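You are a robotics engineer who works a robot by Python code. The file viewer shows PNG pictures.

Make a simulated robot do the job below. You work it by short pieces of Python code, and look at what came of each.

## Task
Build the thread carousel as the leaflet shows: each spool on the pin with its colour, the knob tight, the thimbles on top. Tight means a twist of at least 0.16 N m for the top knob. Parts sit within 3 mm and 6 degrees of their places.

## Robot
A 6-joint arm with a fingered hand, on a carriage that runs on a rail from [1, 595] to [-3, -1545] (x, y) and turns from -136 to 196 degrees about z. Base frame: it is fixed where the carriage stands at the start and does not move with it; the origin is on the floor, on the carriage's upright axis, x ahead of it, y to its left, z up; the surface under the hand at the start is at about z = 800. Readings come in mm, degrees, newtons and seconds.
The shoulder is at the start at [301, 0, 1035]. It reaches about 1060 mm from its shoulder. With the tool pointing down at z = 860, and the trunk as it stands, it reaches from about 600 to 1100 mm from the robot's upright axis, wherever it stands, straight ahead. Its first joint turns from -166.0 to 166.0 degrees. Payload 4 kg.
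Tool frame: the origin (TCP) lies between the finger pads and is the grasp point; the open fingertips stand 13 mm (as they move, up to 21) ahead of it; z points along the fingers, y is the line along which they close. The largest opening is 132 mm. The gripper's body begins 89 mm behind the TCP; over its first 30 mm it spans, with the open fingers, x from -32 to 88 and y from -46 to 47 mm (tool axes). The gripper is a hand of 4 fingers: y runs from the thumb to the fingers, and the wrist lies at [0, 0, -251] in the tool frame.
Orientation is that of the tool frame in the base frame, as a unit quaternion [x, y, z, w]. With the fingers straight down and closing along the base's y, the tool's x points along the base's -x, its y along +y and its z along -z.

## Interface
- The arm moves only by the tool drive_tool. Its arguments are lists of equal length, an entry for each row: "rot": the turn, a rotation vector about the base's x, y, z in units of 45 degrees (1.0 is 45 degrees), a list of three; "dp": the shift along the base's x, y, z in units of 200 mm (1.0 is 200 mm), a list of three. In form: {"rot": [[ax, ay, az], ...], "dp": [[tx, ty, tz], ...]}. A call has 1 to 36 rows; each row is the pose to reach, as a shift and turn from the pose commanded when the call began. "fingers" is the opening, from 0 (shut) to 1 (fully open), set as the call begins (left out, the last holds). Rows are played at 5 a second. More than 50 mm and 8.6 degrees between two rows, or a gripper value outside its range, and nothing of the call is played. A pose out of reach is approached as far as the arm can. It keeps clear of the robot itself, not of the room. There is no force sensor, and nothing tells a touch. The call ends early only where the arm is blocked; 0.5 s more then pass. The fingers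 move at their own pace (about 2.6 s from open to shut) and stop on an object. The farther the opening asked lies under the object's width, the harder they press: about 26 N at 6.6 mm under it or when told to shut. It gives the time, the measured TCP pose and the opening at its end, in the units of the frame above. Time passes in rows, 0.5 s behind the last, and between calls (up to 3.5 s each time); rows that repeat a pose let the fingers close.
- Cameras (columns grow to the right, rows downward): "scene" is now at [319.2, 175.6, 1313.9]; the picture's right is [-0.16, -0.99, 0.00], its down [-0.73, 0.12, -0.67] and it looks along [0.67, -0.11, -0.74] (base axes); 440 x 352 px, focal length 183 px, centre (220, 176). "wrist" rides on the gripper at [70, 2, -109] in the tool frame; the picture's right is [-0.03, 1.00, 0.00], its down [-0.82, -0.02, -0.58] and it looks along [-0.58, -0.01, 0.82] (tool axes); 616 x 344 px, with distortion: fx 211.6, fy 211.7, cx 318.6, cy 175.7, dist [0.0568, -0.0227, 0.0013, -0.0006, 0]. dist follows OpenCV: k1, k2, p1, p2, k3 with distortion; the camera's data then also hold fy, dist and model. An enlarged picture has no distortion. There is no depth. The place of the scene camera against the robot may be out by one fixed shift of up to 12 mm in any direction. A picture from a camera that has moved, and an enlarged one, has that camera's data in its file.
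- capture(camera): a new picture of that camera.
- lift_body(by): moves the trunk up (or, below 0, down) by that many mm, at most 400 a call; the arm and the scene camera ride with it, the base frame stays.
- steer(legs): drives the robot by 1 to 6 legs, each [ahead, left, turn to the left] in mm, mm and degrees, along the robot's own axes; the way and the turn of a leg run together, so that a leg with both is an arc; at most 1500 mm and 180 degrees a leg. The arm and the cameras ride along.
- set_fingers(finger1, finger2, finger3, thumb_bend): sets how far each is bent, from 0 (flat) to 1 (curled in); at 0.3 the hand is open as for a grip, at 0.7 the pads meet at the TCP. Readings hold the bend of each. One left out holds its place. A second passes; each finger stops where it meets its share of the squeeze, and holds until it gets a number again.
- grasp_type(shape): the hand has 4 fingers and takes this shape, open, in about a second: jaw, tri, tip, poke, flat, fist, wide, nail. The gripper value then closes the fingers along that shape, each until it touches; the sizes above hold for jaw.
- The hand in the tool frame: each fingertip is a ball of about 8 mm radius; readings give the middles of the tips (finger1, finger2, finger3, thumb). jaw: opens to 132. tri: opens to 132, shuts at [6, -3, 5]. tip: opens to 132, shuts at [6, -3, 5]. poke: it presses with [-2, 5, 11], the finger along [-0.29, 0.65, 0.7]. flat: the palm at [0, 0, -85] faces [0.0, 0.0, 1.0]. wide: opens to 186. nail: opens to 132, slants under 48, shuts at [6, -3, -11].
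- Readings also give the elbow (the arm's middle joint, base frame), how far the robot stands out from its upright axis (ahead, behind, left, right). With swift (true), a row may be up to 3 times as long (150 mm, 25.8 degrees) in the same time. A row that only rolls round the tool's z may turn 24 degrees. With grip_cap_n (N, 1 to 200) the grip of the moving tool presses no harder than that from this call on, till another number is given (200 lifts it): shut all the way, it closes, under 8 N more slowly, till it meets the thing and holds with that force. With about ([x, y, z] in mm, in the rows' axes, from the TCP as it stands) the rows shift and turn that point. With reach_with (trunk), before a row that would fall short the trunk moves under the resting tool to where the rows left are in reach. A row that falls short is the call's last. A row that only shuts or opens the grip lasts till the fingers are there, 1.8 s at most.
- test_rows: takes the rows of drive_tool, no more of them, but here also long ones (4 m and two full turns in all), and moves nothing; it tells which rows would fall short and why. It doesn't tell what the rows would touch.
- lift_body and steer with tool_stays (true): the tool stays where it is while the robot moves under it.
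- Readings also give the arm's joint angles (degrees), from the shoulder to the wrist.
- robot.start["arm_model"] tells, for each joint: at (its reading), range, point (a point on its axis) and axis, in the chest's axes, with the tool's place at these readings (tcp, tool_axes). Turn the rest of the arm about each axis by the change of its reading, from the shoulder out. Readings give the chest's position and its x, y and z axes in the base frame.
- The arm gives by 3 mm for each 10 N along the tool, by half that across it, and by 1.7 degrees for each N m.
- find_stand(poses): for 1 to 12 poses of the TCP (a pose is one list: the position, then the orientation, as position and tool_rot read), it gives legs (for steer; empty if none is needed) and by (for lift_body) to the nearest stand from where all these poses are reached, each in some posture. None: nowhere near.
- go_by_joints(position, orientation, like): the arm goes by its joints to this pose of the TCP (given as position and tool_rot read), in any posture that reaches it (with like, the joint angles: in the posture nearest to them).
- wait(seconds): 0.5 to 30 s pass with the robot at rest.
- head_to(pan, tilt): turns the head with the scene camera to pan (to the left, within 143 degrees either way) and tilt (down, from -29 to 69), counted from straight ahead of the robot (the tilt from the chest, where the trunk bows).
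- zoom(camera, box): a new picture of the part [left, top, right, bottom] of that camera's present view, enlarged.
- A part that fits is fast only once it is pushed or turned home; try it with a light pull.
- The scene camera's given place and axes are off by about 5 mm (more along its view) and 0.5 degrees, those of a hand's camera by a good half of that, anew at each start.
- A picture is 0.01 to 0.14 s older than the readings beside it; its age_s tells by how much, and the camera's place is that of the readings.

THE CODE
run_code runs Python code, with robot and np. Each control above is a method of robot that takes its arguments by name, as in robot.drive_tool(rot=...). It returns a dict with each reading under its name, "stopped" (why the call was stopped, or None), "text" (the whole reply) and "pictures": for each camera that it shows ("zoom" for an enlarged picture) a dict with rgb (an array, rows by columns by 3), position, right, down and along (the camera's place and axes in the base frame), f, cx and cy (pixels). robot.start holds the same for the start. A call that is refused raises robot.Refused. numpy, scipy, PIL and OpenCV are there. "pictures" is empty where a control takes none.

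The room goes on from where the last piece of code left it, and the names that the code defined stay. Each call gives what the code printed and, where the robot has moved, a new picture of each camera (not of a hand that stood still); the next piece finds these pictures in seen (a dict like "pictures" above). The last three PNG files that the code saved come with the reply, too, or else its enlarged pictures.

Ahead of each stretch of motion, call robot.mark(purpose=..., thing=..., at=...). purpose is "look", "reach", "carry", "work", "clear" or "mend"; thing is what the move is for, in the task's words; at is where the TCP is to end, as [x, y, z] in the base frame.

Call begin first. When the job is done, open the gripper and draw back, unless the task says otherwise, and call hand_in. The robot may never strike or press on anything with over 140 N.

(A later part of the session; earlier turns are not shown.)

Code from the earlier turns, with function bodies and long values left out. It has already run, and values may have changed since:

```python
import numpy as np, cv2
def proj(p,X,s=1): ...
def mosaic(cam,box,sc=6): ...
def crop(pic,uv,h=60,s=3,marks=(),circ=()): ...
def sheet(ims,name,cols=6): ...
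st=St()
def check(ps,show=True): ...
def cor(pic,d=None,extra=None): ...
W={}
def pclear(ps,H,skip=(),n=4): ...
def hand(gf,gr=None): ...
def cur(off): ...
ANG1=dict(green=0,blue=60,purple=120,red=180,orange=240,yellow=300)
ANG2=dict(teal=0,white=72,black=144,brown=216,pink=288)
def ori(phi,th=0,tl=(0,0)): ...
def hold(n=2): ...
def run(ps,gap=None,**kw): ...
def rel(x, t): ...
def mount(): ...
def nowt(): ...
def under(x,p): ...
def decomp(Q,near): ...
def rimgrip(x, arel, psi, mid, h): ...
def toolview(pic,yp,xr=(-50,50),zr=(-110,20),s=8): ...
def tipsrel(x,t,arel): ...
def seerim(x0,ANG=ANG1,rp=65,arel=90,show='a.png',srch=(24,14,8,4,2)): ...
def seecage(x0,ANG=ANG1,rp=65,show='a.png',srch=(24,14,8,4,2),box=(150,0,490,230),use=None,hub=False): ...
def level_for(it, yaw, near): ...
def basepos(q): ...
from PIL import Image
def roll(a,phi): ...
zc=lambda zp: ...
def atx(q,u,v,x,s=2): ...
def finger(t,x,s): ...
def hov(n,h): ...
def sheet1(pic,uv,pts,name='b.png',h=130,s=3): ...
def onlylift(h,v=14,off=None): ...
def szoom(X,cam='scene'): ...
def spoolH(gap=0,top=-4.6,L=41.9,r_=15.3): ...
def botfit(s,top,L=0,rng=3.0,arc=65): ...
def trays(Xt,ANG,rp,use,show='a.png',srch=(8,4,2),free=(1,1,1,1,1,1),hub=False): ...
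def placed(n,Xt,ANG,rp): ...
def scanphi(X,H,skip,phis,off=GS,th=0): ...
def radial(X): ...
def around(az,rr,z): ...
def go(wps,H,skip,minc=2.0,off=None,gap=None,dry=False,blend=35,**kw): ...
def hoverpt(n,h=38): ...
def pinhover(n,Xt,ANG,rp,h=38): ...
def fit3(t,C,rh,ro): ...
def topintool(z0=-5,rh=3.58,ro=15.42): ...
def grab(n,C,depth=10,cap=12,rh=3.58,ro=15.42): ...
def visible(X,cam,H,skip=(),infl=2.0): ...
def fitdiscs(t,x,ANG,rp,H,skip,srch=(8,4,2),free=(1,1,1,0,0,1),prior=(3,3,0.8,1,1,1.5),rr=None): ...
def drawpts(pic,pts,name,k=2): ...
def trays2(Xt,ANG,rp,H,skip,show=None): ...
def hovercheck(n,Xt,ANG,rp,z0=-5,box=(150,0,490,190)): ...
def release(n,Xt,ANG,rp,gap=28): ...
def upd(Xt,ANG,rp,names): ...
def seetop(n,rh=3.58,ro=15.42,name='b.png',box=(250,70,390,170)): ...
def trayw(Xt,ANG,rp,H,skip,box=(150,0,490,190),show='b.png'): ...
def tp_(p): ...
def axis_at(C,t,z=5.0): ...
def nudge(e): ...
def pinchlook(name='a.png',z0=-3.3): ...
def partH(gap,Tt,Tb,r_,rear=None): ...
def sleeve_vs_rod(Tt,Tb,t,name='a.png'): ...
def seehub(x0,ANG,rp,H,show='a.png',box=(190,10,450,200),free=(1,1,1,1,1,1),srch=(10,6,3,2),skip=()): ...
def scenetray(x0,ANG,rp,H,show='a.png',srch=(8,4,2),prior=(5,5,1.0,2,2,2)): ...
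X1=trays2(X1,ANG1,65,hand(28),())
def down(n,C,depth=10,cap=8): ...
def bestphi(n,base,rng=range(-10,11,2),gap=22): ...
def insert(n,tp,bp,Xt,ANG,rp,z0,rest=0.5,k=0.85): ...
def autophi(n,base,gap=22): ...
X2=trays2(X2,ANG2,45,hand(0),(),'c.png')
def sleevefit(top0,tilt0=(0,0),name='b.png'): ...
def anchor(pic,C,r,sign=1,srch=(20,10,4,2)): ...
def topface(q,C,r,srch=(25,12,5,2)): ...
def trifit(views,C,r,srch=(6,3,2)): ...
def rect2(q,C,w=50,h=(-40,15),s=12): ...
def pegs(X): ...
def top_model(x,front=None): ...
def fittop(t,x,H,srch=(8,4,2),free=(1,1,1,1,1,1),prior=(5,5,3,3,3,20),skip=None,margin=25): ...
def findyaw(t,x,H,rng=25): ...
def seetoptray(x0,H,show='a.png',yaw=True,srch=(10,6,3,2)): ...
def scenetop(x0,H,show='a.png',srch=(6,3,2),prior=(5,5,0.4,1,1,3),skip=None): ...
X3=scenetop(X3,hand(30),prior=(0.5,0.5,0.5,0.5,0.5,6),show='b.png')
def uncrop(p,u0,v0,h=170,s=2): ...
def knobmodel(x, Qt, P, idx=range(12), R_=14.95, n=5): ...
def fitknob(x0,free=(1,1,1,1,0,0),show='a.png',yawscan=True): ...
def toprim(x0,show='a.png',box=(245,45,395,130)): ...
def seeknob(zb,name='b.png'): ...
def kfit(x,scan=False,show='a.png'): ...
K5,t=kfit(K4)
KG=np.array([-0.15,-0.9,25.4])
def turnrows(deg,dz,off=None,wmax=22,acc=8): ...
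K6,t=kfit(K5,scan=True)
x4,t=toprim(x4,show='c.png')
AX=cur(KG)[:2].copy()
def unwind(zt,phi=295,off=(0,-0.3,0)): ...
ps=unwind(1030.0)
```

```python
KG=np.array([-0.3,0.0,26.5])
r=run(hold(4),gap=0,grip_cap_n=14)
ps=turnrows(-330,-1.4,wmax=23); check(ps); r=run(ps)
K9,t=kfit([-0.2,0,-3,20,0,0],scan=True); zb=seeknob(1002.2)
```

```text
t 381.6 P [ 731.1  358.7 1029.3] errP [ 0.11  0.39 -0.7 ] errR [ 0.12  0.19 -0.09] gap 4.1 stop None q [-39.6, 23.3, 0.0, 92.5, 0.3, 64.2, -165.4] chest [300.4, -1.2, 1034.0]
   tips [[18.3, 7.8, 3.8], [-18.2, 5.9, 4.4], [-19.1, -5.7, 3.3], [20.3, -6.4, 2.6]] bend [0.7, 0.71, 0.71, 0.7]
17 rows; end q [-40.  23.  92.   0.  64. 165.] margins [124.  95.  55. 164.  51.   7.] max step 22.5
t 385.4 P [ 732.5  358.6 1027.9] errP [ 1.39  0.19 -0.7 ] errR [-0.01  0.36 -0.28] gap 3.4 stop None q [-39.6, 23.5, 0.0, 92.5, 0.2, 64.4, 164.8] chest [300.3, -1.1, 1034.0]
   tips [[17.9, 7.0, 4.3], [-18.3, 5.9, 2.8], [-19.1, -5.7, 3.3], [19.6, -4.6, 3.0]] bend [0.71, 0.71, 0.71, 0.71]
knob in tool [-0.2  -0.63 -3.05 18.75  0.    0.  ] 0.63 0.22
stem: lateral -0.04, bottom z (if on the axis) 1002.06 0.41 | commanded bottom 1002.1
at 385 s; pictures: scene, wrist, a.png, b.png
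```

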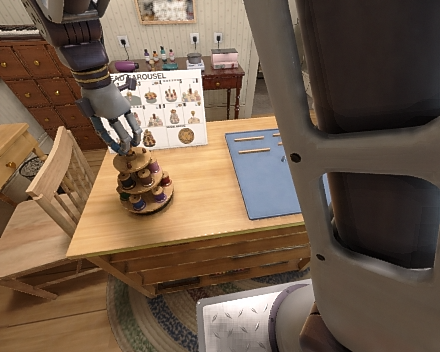

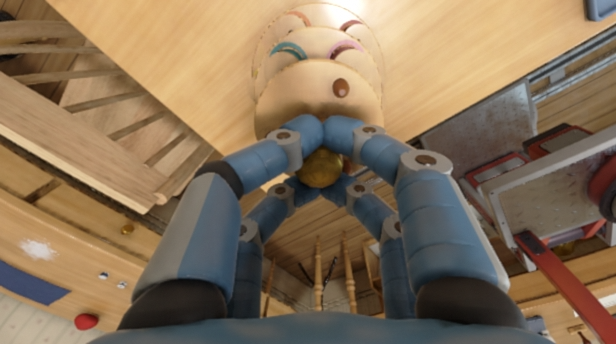

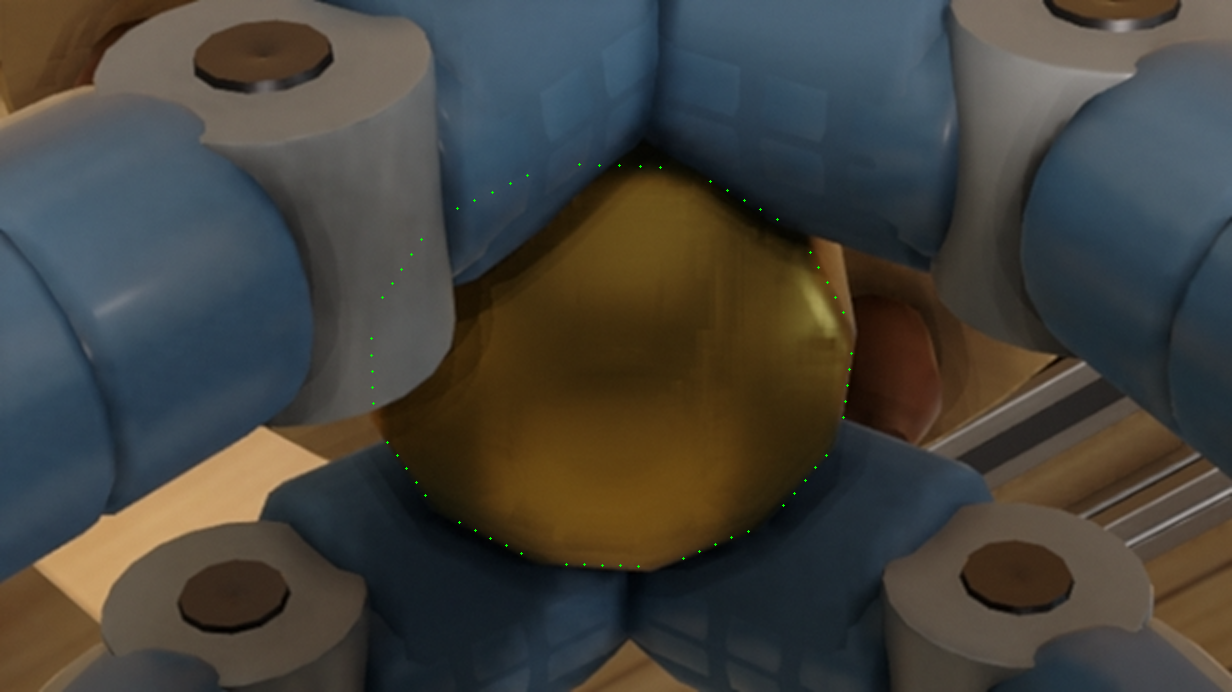

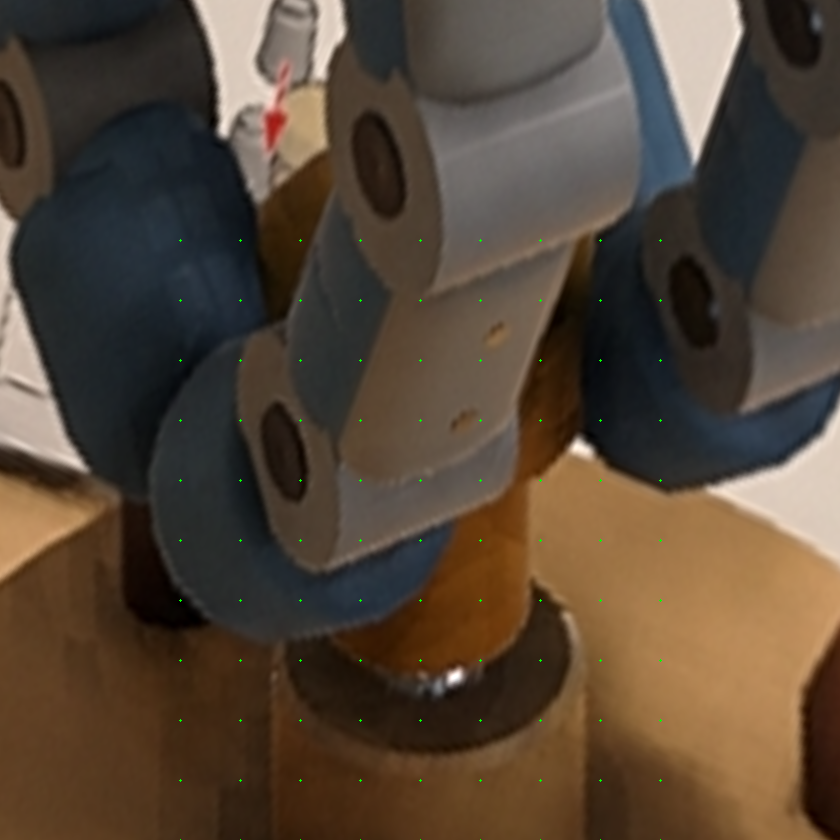

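```python
def regrip(zt,cap,phi=295):
    run(hold(1),gap=32)
    ps=unwind(zt,phi); check(ps); run(ps)
    K,t=fitknob([0,0,-2,15,0,0],free=(1,1,1,1,0,0),show=None)
    assert abs(K[1])<1.5 and abs(K[0]+0.72*K[2]+1.8)<2.5
    run(hold(4),gap=0,grip_cap_n=cap); return K
robot.mark(purpose='work',thing='knob',at=[AX[0],AX[1],1028.0])
AX=AX+[-0.3,0.0]
K=regrip(1029.2,9)
KG=np.array([-0.2,-0.4,27.1])
Ka,t=kfit([-0.2,0,-2.5,K[3],0,0],show=None)
ps=turnrows(-330,-1.25,wmax=23); check(ps); r=run(ps)
K9,t=kfit(Ka,scan=True); zb=seeknob(1001)
```

```text
t 386.6 P [ 732.9  357.7 1029.7] errP [ 1.79 -0.71  1.1 ] errR [ 0.1   0.33 -0.17] gap 32.4 stop None q [-39.6, 23.5, 0.0, 92.2, 0.2, 64.4, 164.6] chest [300.3, -1.2, 1034.0]
   tips [[18.8, 25.3, 5.2], [-18.5, 23.4, 5.3], [-18.5, -24.3, 5.0], [19.0, -25.1, 6.2]] bend [0.6, 0.6, 0.6, 0.61]
17 rows; end q [ -40.   23.   92.    0.   64. -165.] margins [124.  95.  55. 164.  50.   7.] max step 21.7
t 390.5 P [ 731.3  358.7 1029.9] errP [0.61 0.39 0.7 ] errR [ 0.    0.   -0.09] gap 31.7 stop None q [-39.7, 23.2, 0.0, 92.6, 0.0, 64.1, -165.2] chest [300.3, -1.2, 1034.0]
   tips [[18.6, 23.9, 5.3], [-18.5, 23.4, 5.3], [-18.5, -24.3, 5.0], [18.8, -23.8, 5.8]] bend [0.6, 0.6, 0.6, 0.61]
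knob in tool [-0.72 -0.13 -1.68 -5.43  0.    0.  ] 0.19 0.07
t 392.6 P [ 731.2  358.5 1029.4] errP [0.51 0.19 0.2 ] errR [ 0.06  0.1  -0.09] gap 2.6 stop None q [-39.7, 23.2, 0.0, 92.7, 0.0, 64.1, -165.0] chest [300.4, -1.2, 1034.0]
   tips [[18.6, 6.8, 4.5], [-18.2, 7.7, 4.0], [-18.0, -8.5, 4.7], [19.1, -6.7, 3.8]] bend [0.7, 0.7, 0.7, 0.7]
knob in tool [-0.2  -0.63 -3.06 -6.31  0.    0.  ] 1.06 0.67
17 rows; end q [-40.  23.  92.   0.  64. 165.] margins [124.  95.  55. 164.  51.   7.] max step 22.5
t 397.0 P [ 731.2  356.6 1027.4] errP [ 0.3  -1.62 -0.55] errR [-0.18 -0.18 -0.02] gap 0.0 stop None q [-39.8, 23.3, 0.0, 92.7, -0.2, 63.9, 164.9] chest [300.4, -1.2, 1034.0]
   tips [[18.7, 8.1, 5.1], [-17.9, 7.1, 3.5], [-18.6, -7.8, 3.5], [19.8, -6.3, 5.2]] bend [0.7, 0.71, 0.7, 0.7]
knob in tool [-0.2  -0.18 -2.14 -8.06  0.    0.  ] 0.65 0.29
stem: lateral 0.12, bottom z (if on the axis) 1001.31 0.27 | commanded bottom 1000.85
at 397 s; pictures: scene, wrist, a.png, b.png
```

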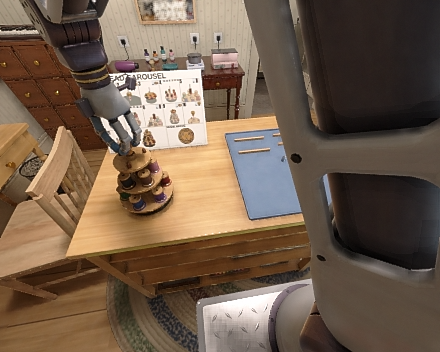

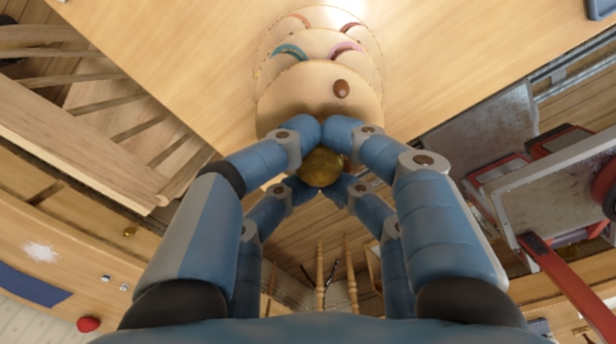

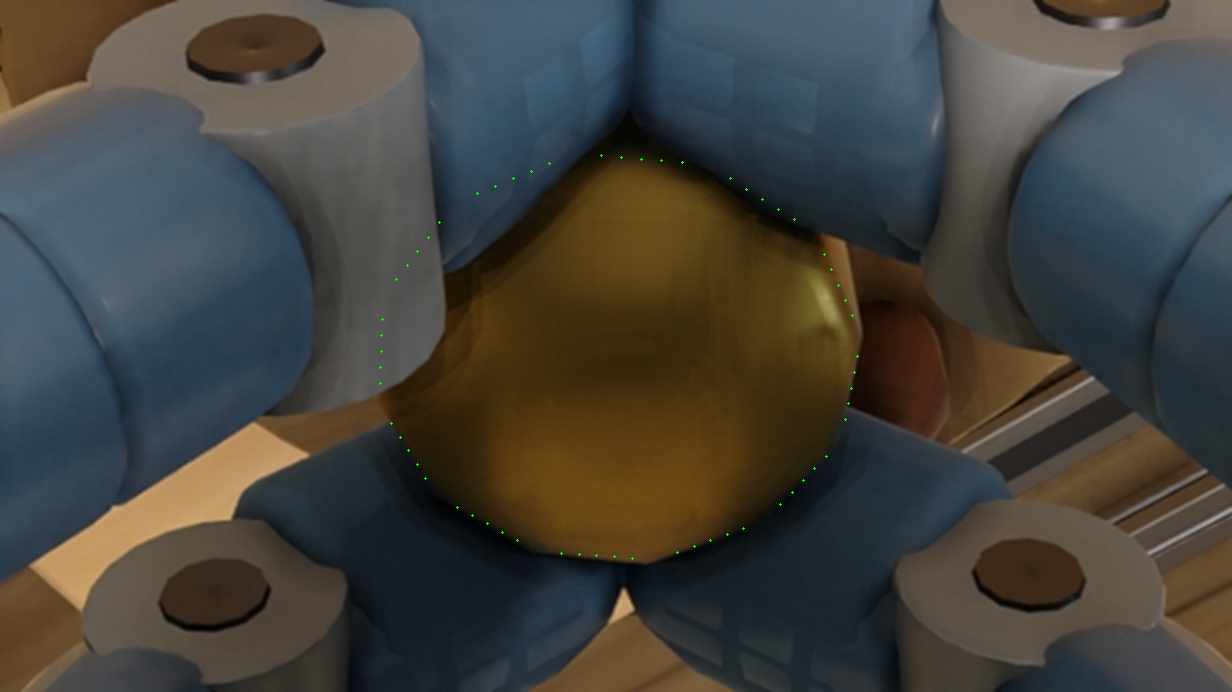

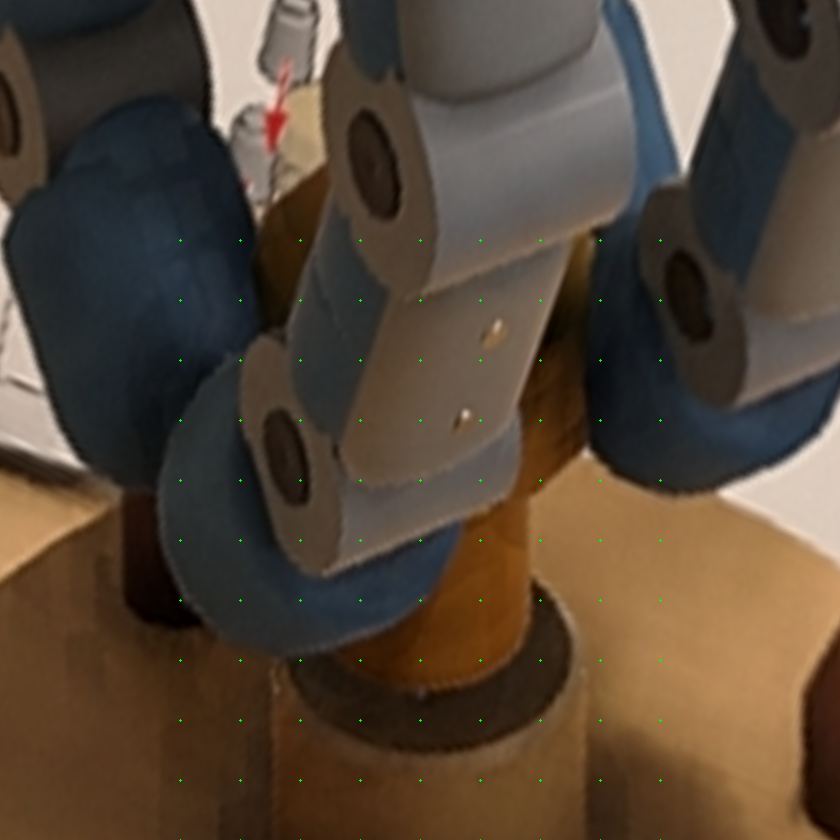

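```python
robot.mark(purpose='work',thing='knob',at=[AX[0],AX[1],1027.0])
K=regrip(1027.9,14)
KG=np.array([-0.2,-0.4,27.0])
Ka,t=kfit([-0.2,0,-2.5,K[3],0,0],show=None)
def yaws(show=None):
    s=szoom(X3[:3]); q=cor(s); xs,e,mp=fittop(q,X3,hand(0),srch=(6,3,2),prior=(1,1,0.3,0.3,0.3,10),margin=3,skip=('knob',)+tuple(k for k in W if k.startswith('tray')))
    x2=trays2(X2,ANG2,45,hand(0),()); print('top',xs.round(2),e); return xs,x2
y0=yaws()
ps=turnrows(-105,-0.4,wmax=18); check(ps); r=run(ps)
K9,t=kfit(Ka,scan=True); zb=seeknob(1000.6); y1=yaws()
```

```text
t 398.9 P [ 732.   359.4 1028.2] errP [1.1  1.18 0.25] errR [-0.18 -0.18 -0.02] gap 30.7 stop None q [-39.8, 23.4, 0.0, 92.6, -0.2, 64.0, 165.0] chest [300.4, -1.2, 1034.0]
   tips [[17.7, 23.9, 5.2], [-18.1, 24.8, 4.9], [-18.5, -24.4, 5.1], [18.9, -24.0, 6.2]] bend [0.6, 0.6, 0.6, 0.61]
17 rows; end q [ -40.   23.   92.    0.   64. -165.] margins [124.  95.  55. 164.  51.   7.] max step 21.7
t 402.7 P [ 731.5  357.1 1029.4] errP [ 0.81 -1.21  1.5 ] errR [-0.04  0.16  0.16] gap 30.7 stop None q [-39.7, 23.4, 0.0, 92.3, 0.1, 64.5, -165.3] chest [300.3, -1.2, 1034.0]
   tips [[17.7, 23.9, 5.2], [-18.1, 24.8, 4.9], [-18.5, -24.4, 5.1], [18.9, -24.0, 6.2]] bend [0.6, 0.6, 0.6, 0.61]
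knob in tool [-0.24 -0.32 -0.77 -5.87  0.    0.  ] 0.27 0.08
t 404.8 P [ 730.4  358.1 1028. ] errP [-0.29 -0.21  0.1 ] errR [-0.13  0.22 -0.09] gap 1.7 stop None q [-39.8, 23.4, 0.0, 92.5, 0.1, 64.5, -165.2] chest [300.3, -1.2, 1034.0]
   tips [[17.7, 6.8, 3.8], [-18.7, 3.7, 5.5], [-18.0, -6.9, 4.6], [19.8, -7.0, 2.7]] bend [0.71, 0.71, 0.71, 0.69]
knob in tool [ -0.2   -0.43  -3.53 -13.55   0.     0.  ] 1.15 0.4
tray(scene) [732.75 358.45 913.1   -0.08  -0.13   1.4 ] 0.15 145
top [731.98 358.35 983.09  -0.14  -0.26  60.38] 0.26
8 rows; end q [-40.  23.  92.   0.  64. -60.] margins [124.  95.  55. 164.  51.  13.] max step 16.9
t 406.9 P [ 733.3  360.2 1028.1] errP [2.6  1.18 0.6 ] errR [ 0.14 -0.33 -0.48] gap 1.3 stop None q [-39.9, 23.4, 0.0, 92.5, -0.1, 63.8, -59.6] chest [300.3, -1.1, 1034.0]
   tips [[18.0, 6.5, 4.4], [-18.7, 3.7, 5.5], [-18.0, -6.9, 4.6], [20.1, -5.9, 3.5]] bend [0.71, 0.71, 0.71, 0.69]
knob in tool [-0.2  -1.79 -1.32 -7.44  0.    0.  ] 0.5 0.23
stem: lateral 1.61, bottom z (if on the axis) 1004.57 0.52 | commanded bottom 1000.5
tray(scene) [732.71 358.58 913.1   -0.08  -0.13   1.46] 0.16 144
top [731.96 358.43 983.02  -0.14  -0.27  60.53] 0.16
at 407 s; pictures: scene, wrist, a.png, b.png
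```

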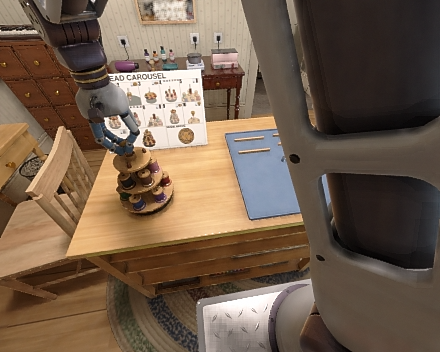

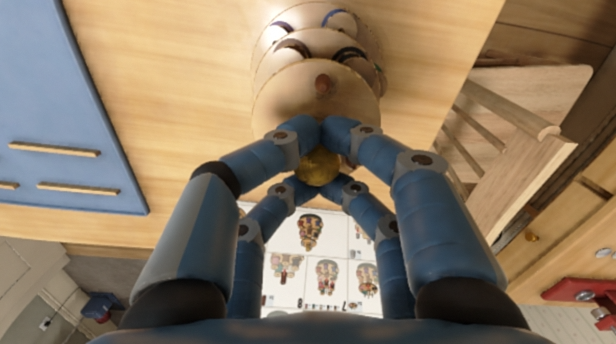

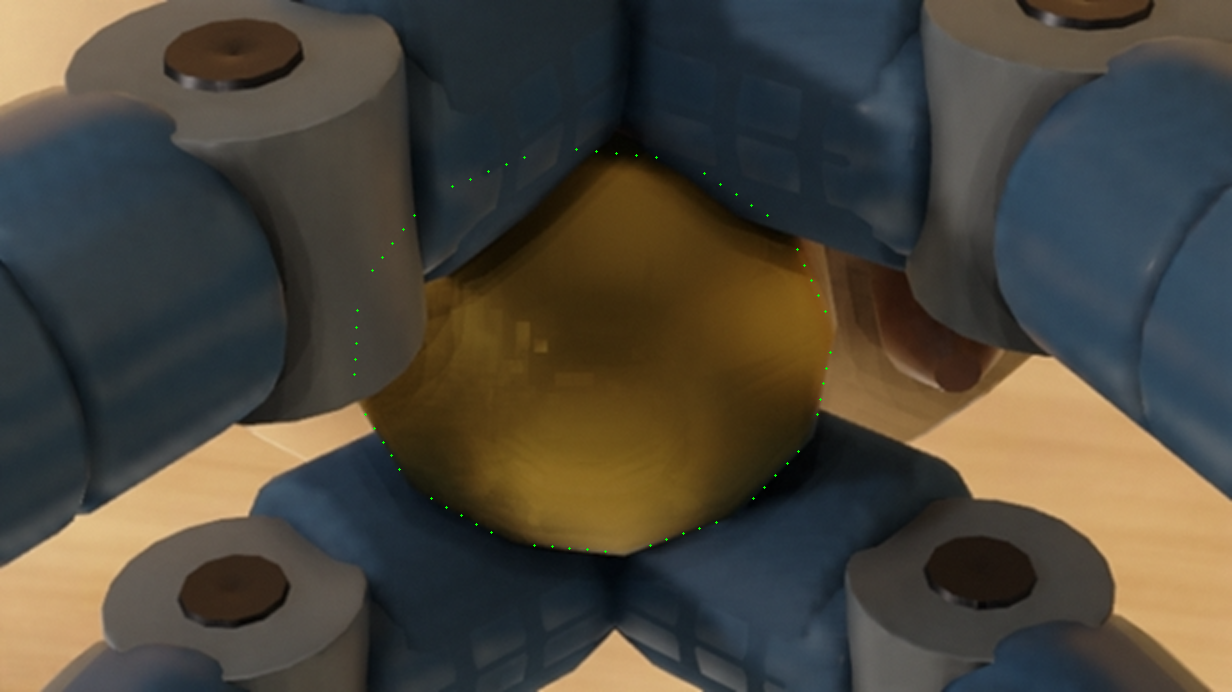

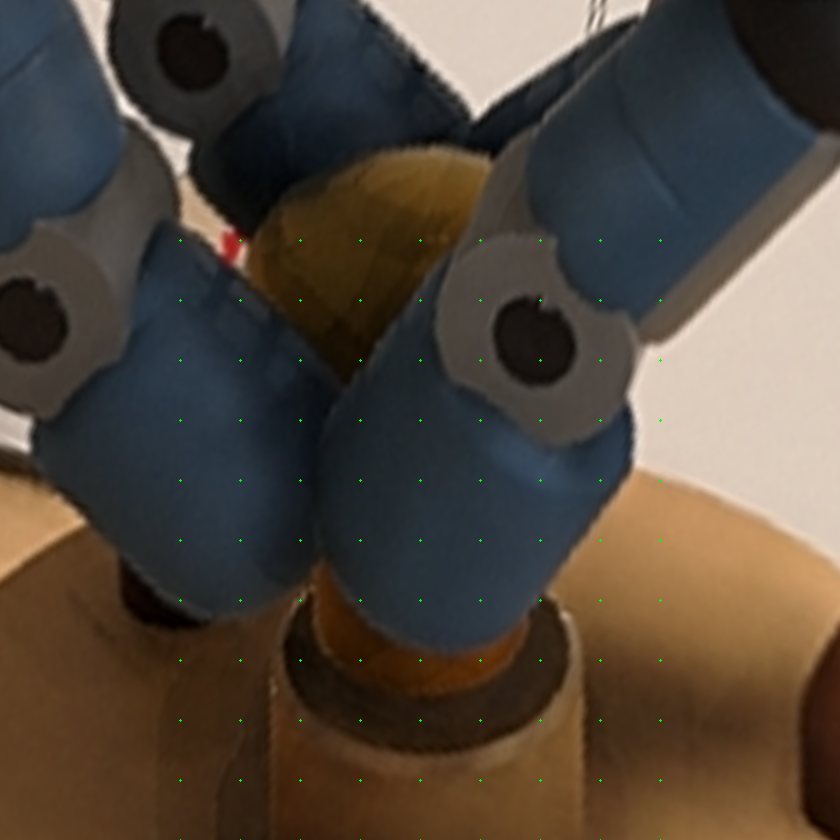

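```python
KG=np.array([-0.2,-0.9,27.0])
ps=turnrows(-75,-0.3,wmax=16); check(ps); r=run(ps)
K10,t=kfit(K9,scan=True); zb=seeknob(1000.4); y1=yaws()
```

```text
7 rows; end q [-40.  24.  92.   0.  64.  15.] margins [124.  94.  55. 164.  51. 117.] max step 13.6
t 408.7 P [ 733.4  359.3 1028.3] errP [1.61 0.57 1.1 ] errR [ 0.16  0.04 -0.5 ] gap 1.2 stop None q [-39.6, 23.5, 0.0, 92.4, 0.1, 64.0, 15.0] chest [300.6, -1.1, 1033.9]
   tips [[18.0, 6.5, 4.4], [-18.7, 3.7, 5.5], [-18.0, -6.9, 4.6], [20.1, -5.9, 3.5]] bend [0.71, 0.71, 0.71, 0.69]
knob in tool [-0.2  -1.28 -1.16 -8.1   0.    0.  ] 0.69 0.32
stem: lateral -0.00, bottom z (if on the axis) 1000.60 0.25 | commanded bottom 1000.2
tray(scene) [732.8  358.47 913.1   -0.08  -0.13   1.42] 0.14 145
top [732.   358.31 982.98  -0.15  -0.29  60.51] 0.17
at 409 s; pictures: scene, wrist, a.png, b.png
```

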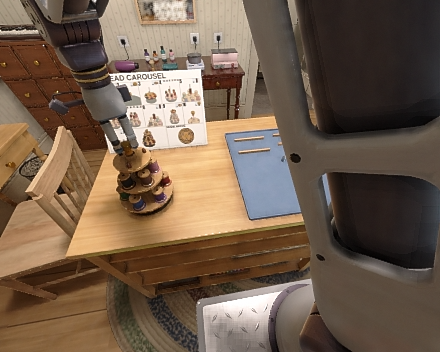

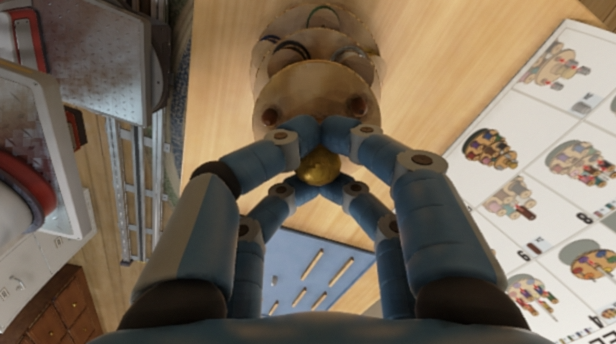

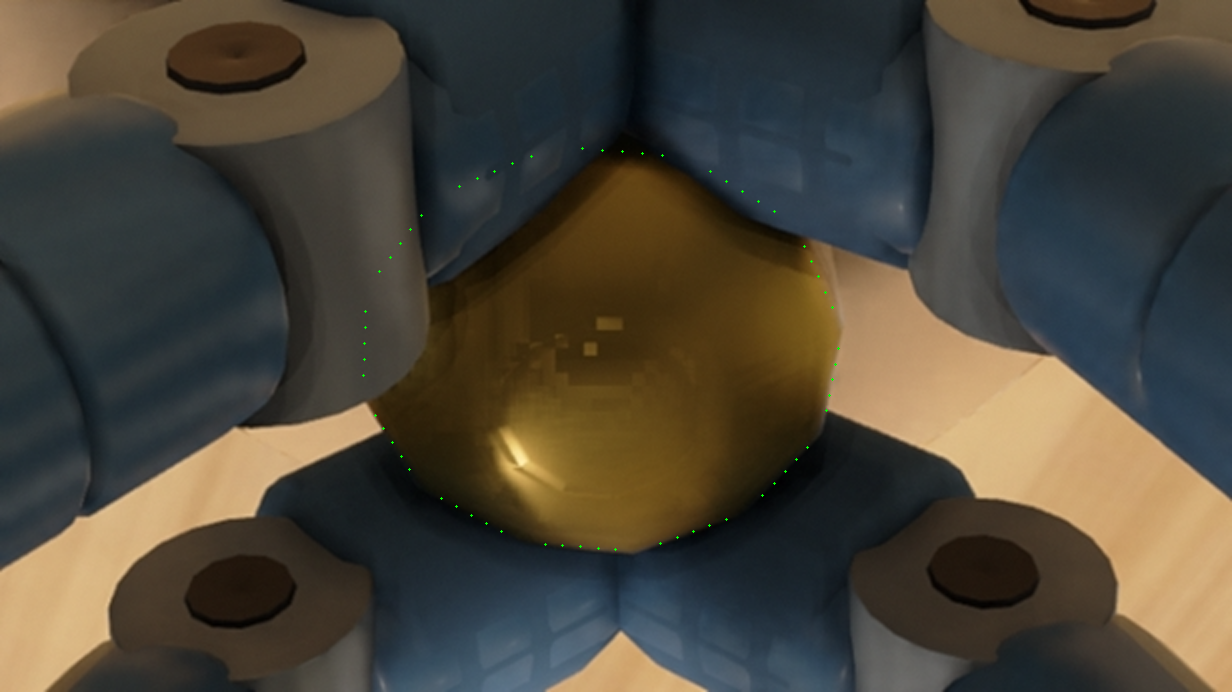

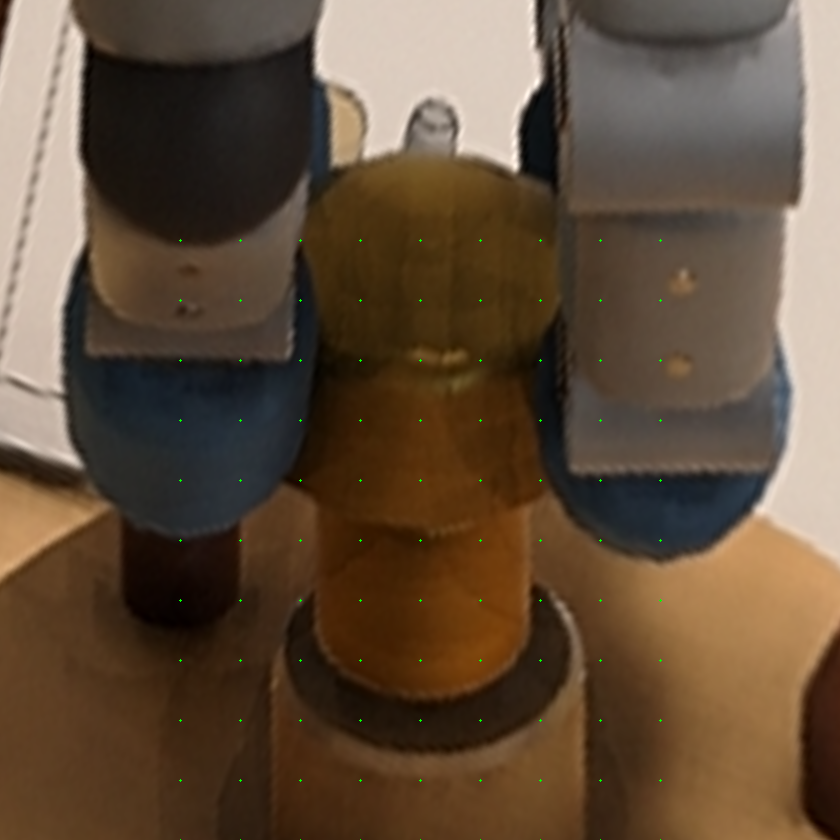

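```python
Kp=K10
for i in range(2):
    ps=turnrows(-75,-0.26,wmax=16); r=run(ps)
    Kn,t=kfit(Kp,scan=True); y1=yaws()
    lag=(Kp[3]-Kn[3]+15)%30-15; print('lag',round(lag,1)); Kp=Kn
    if abs(lag)>2.5 or abs(y1[0][5]-y0[0][5])>1: break
zb=seeknob(1000.0); print(st.phi)
```

```text
t 410.4 P [ 732.9  356.7 1028. ] errP [ 1.11 -0.91  1.06] errR [-0.25  0.03 -0.48] gap 1.2 stop None q [-39.6, 23.4, 0.0, 92.6, -0.2, 64.1, 90.2] chest [300.4, -1.2, 1034.0]
   tips [[18.0, 6.5, 4.4], [-18.7, 3.7, 5.5], [-18.0, -6.9, 4.6], [20.1, -5.9, 3.5]] bend [0.71, 0.71, 0.71, 0.69]
knob in tool [-0.2  -1.58 -0.99 -7.52  0.    0.  ] 0.59 0.3
tray(scene) [732.67 358.59 913.1   -0.08  -0.13   1.42] 0.12 144
top [731.9  358.45 983.05  -0.17  -0.29  60.36] 0.14
lag -0.6
t 412.1 P [ 730.9  356.8 1026.9] errP [ 0.2  -0.52  0.22] errR [-0.26  0.32 -0.28] gap 1.2 stop None q [-39.7, 23.4, 0.0, 92.7, 0.0, 64.3, 164.9] chest [300.3, -1.3, 1034.0]
   tips [[18.0, 6.5, 4.4], [-18.7, 3.7, 5.5], [-18.0, -6.9, 4.6], [20.1, -5.9, 3.5]] bend [0.71, 0.71, 0.71, 0.69]
knob in tool [-0.2  -1.72 -1.1  -7.41  0.    0.  ] 0.75 0.49
tray(scene) [732.74 358.49 913.1   -0.08  -0.13   1.42] 0.11 144
top [732.   358.34 983.03  -0.14  -0.27  60.21] 0.2
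lag -0.1
stem: lateral 0.94, bottom z (if on the axis) 996.01 0.64 | commanded bottom 999.68
-35.0
at 412 s; pictures: scene, wrist, a.png, b.png
```

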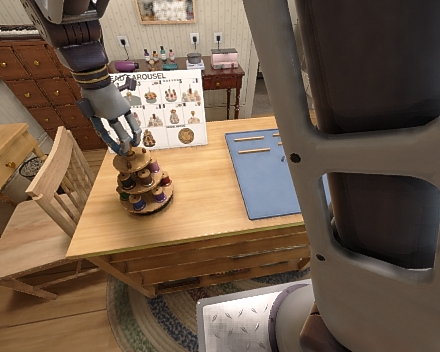

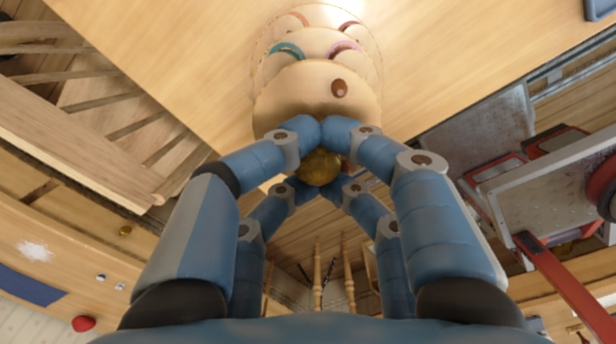

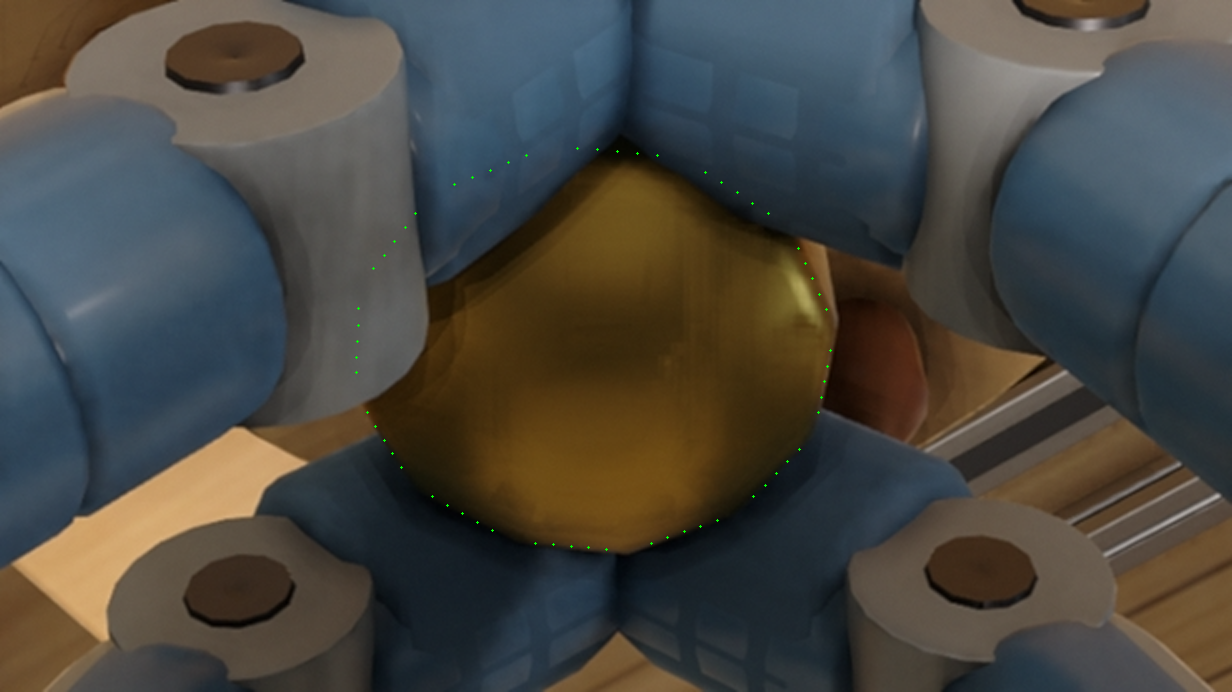

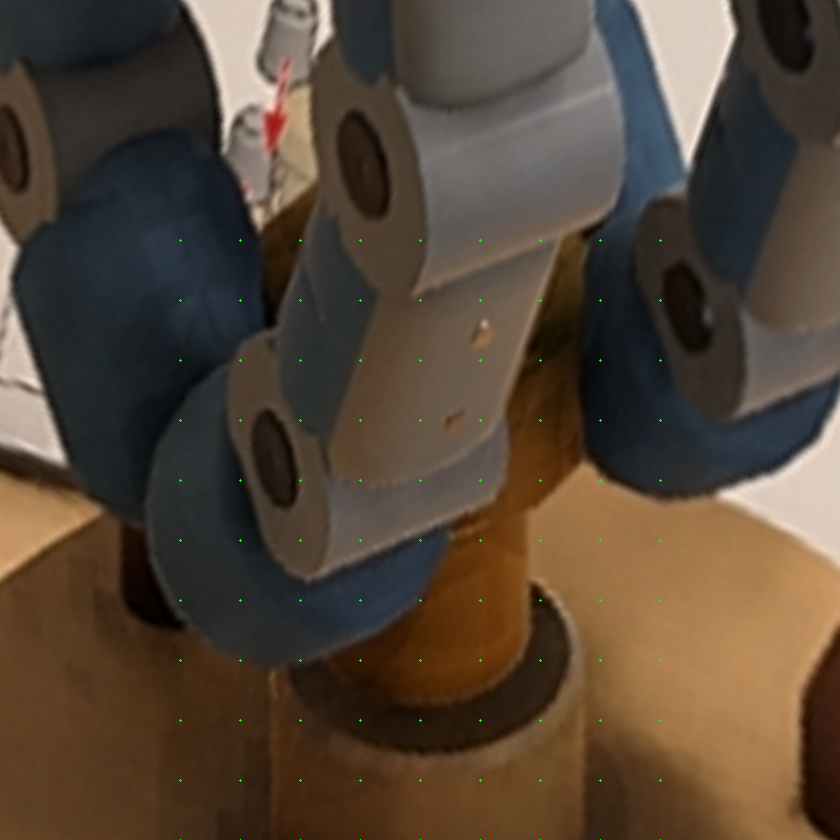

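```python
robot.mark(purpose='work',thing='knob',at=[AX[0],AX[1],1026.0])
K=regrip(1026.4,16)
KG=np.array([-0.2,-0.6,26.7]); Kp=np.array([-0.2,-0.5,-1.8,K[3],0,0])
for i,d in enumerate([75,45,45,45]):
    ps=turnrows(-d,-d*1.3/360,wmax=14); r=run(ps)
    Kn,t=kfit(Kp,scan=True); y1=yaws()
    lag=(Kp[3]-Kn[3]+15)%30-15; print('phi',st.phi,'lag',round(lag,1)); Kp=Kn
    if abs(lag)>(4 if i==0 else 2.5) or abs(y1[0][5]-y0[0][5])>1: break
zb=seeknob(999.5); print(st.phi)
```

```text
t 413.3 P [ 730.7  357.6 1027.7] errP [-0.    0.28  1.02] errR [-0.15  0.29 -0.17] gap 31.4 stop None q [-39.8, 23.4, 0.0, 92.6, 0.0, 64.3, 164.8] chest [300.3, -1.2, 1034.0]
   tips [[18.2, 24.5, 5.1], [-18.6, 24.5, 6.1], [-18.4, -25.4, 5.5], [18.0, -23.9, 5.8]] bend [0.6, 0.6, 0.6, 0.61]
17 rows; end q [ -40.   23.   93.    0.   64. -165.] margins [124.  95.  54. 164.  51.   7.] max step 21.7
t 417.1 P [ 731.7  359.9 1028.5] errP [1.01 1.59 2.1 ] errR [-0.07  0.32  0.07] gap 31.2 stop None q [-39.8, 23.5, 0.0, 92.5, 0.1, 64.1, -165.3] chest [300.3, -1.2, 1034.0]
   tips [[18.2, 24.5, 5.1], [-17.9, 23.7, 5.8], [-18.8, -24.6, 5.9], [18.0, -23.9, 5.8]] bend [0.6, 0.6, 0.6, 0.61]
knob in tool [ 0.22 -0.16 -1.93 -2.19  0.    0.  ] 0.47 0.11
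t 419.2 P [ 731.1  358.3 1025.3] errP [ 0.41 -0.01 -1.1 ] errR [-0.01  0.41  0.  ] gap 3.7 stop None q [-39.7, 23.5, 0.0, 92.7, 0.2, 64.0, -165.2] chest [300.4, -1.3, 1034.0]
   tips [[18.7, 6.8, 4.2], [-17.9, 4.8, 4.0], [-18.2, -7.1, 3.0], [19.6, -6.4, 3.0]] bend [0.71, 0.72, 0.71, 0.69]
t 420.9 P [ 732.5  359.6 1025.1] errP [ 1.89  0.52 -1.03] errR [-0.07 -0.15 -0.12] gap 3.2 stop None q [-39.9, 23.5, 0.0, 92.7, -0.1, 63.7, -90.0] chest [300.4, -1.0, 1033.9]
   tips [[18.7, 6.8, 4.2], [-17.9, 4.8, 4.0], [-18.7, -7.6, 3.9], [19.8, -5.2, 2.8]] bend [0.71, 0.72, 0.71, 0.7]
knob in tool [-0.2  -1.28 -2.9  -2.38  0.    0.  ] 0.75 0.39
tray(scene) [732.64 358.54 913.1   -0.08  -0.13   1.44] 0.16 145
top [731.84 358.36 983.08  -0.14  -0.24  60.46] 0.19
phi 220.0 lag 0.2
t 422.3 P [ 732.4  358.8 1026.8] errP [ 1.4  -0.56  0.83] errR [ 0.33 -0.24  0.19] gap 2.6 stop None q [-39.7, 23.5, 0.0, 92.7, 0.1, 63.5, -45.5] chest [300.5, -1.4, 1034.0]
   tips [[17.5, 3.1, 3.5], [-18.1, 5.5, 4.2], [-17.5, -6.0, 3.4], [20.1, -7.5, 3.8]] bend [0.72, 0.72, 0.71, 0.69]
knob in tool [ -0.2   -2.47  -2.85 -15.43   0.     0.  ] 0.41 0.19
tray(scene) [733.76 357.77 913.1   -0.08  -0.13   1.23] 0.46 143
top [732.16 356.54 983.3   -0.14  -0.23  58.77] 0.18
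phi 175.0 lag 13.1
stem: lateral -2.33, bottom z (if on the axis) 1001.77 0.58 | commanded bottom 999.27
175.0
at 422 s; pictures: scene, wrist, a.png, b.png
```

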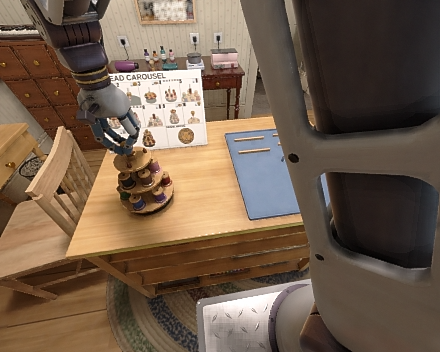

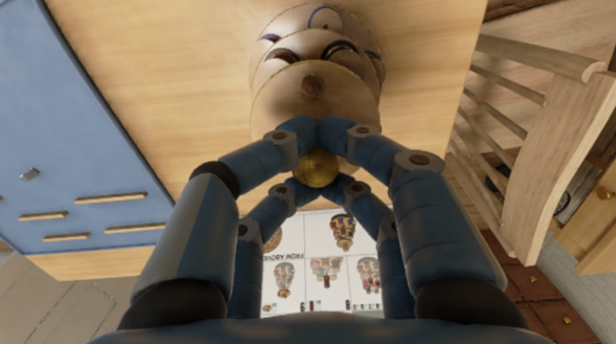

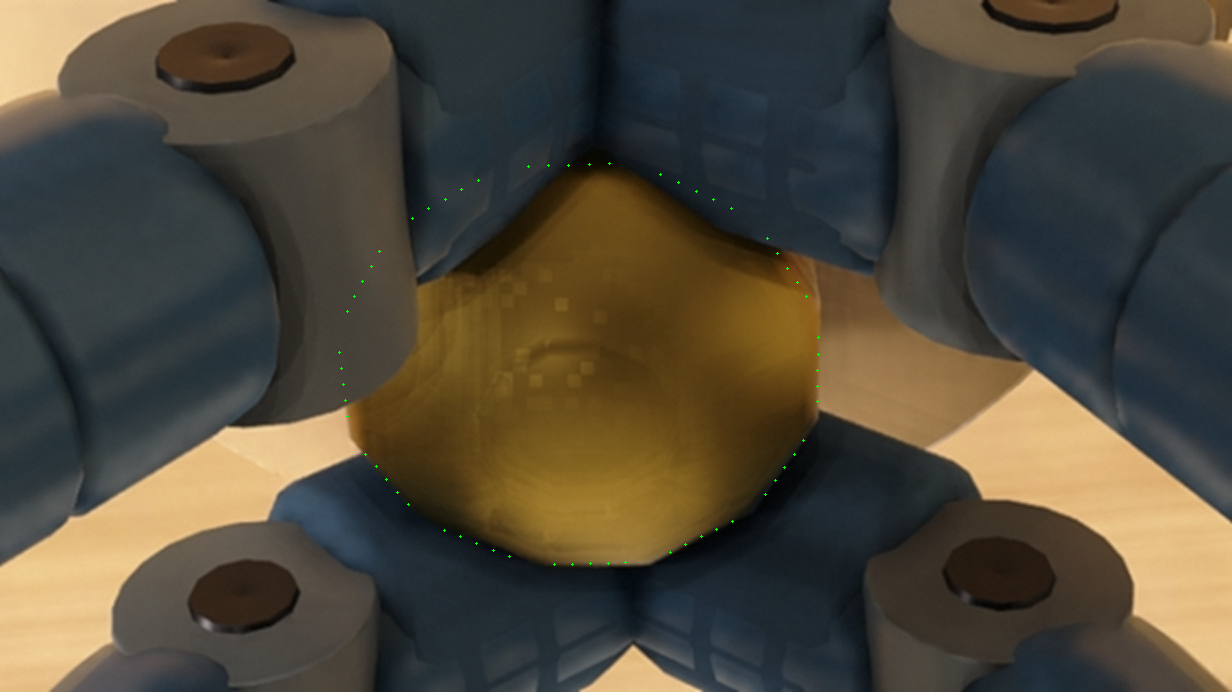

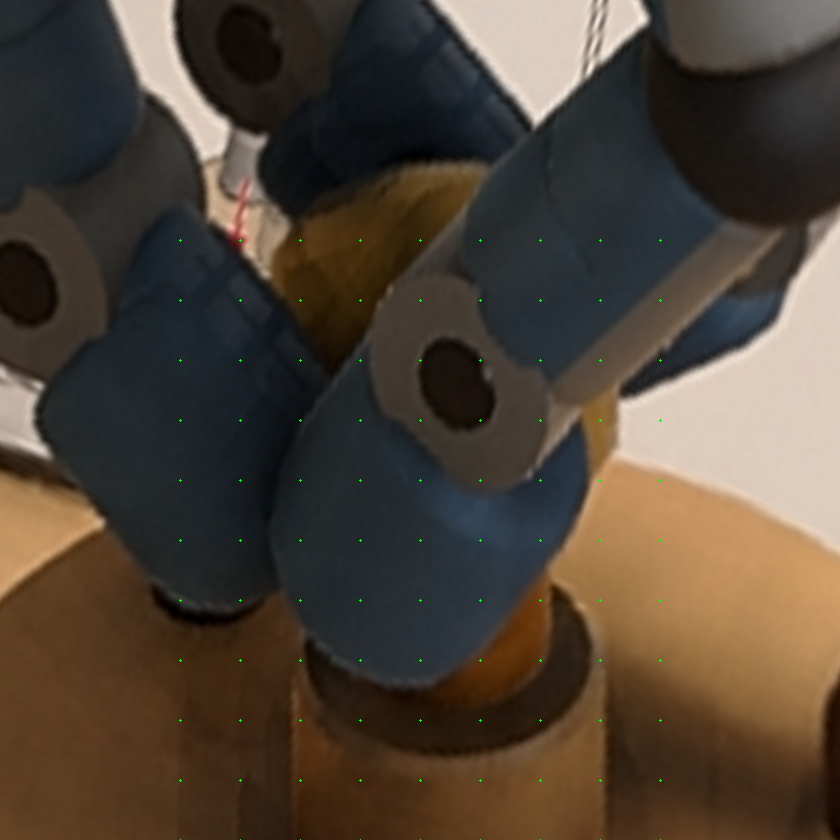

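```python
H0=hand(0)
def allfit(show=True):
    s=szoom(X3[:3]); q=cor(s); sk=('knob',)+tuple(k for k in W if k.startswith('tray'))
    xs,e,mp=fittop(q,X3,H0,srch=(10,6,3,2),prior=(5,5,0.3,1,1,10),margin=3,skip=sk); print('top',xs.round(2),e)
    s2=szoom(X2[:3]); x2,e,p2=fitdiscs(cor(s2),X2,ANG2,45,H0,(),srch=(8,5,3,2),free=(1,1,0,0,0,1),prior=(5,5,1,1,1,10)); print('mid',x2.round(2),e)
    s1=szoom(X1[:3]); x1,e,p1=fitdiscs(cor(s1),X1,ANG1,65,H0,(),srch=(8,5,3,2),free=(1,1,0,0,0,1),prior=(5,5,1,1,1,10)); print('big',x1.round(2),e)
    if show: sheet([crop(s,proj(q,X3[:3])[0],150,2,[mp]),crop(s2,proj(cor(s2),X2[:3])[0],150,2,[p2]),crop(s1,proj(cor(s1),X1[:3])[0],150,2,[p1])],'a.png',3)
    return xs,x2,x1
print(X1.round(2),X2.round(2),X3.round(2),sep='\n')
f=allfit()
m=mosaic('scene',[105,130,190,230],sc=6); Image.fromarray(m['rgb']).resize((1020,1200),Image.LANCZOS).save('b.png')
print(W['base'])
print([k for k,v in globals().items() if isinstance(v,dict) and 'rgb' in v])
```

```text
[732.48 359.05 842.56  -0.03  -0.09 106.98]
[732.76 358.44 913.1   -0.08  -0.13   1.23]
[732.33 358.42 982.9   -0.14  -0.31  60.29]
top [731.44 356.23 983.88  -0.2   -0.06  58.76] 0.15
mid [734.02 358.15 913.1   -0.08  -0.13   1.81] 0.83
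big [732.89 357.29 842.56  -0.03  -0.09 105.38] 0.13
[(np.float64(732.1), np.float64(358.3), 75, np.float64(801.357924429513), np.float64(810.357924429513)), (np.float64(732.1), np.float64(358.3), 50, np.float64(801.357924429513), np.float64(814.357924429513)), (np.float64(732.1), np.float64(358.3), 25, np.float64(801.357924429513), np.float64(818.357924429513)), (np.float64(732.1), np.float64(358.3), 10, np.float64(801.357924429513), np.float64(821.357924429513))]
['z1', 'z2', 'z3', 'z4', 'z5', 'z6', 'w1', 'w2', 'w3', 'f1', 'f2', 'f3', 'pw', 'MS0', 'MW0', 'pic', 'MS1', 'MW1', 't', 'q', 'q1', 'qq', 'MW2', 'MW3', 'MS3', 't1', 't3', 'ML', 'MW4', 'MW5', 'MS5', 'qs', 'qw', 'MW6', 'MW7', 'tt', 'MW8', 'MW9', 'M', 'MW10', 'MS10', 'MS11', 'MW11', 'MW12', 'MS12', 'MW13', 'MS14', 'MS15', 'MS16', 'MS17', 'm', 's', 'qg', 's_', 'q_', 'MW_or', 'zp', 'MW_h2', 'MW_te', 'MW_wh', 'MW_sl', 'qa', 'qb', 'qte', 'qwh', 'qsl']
at 422 s; pictures: a.png, b.png
```

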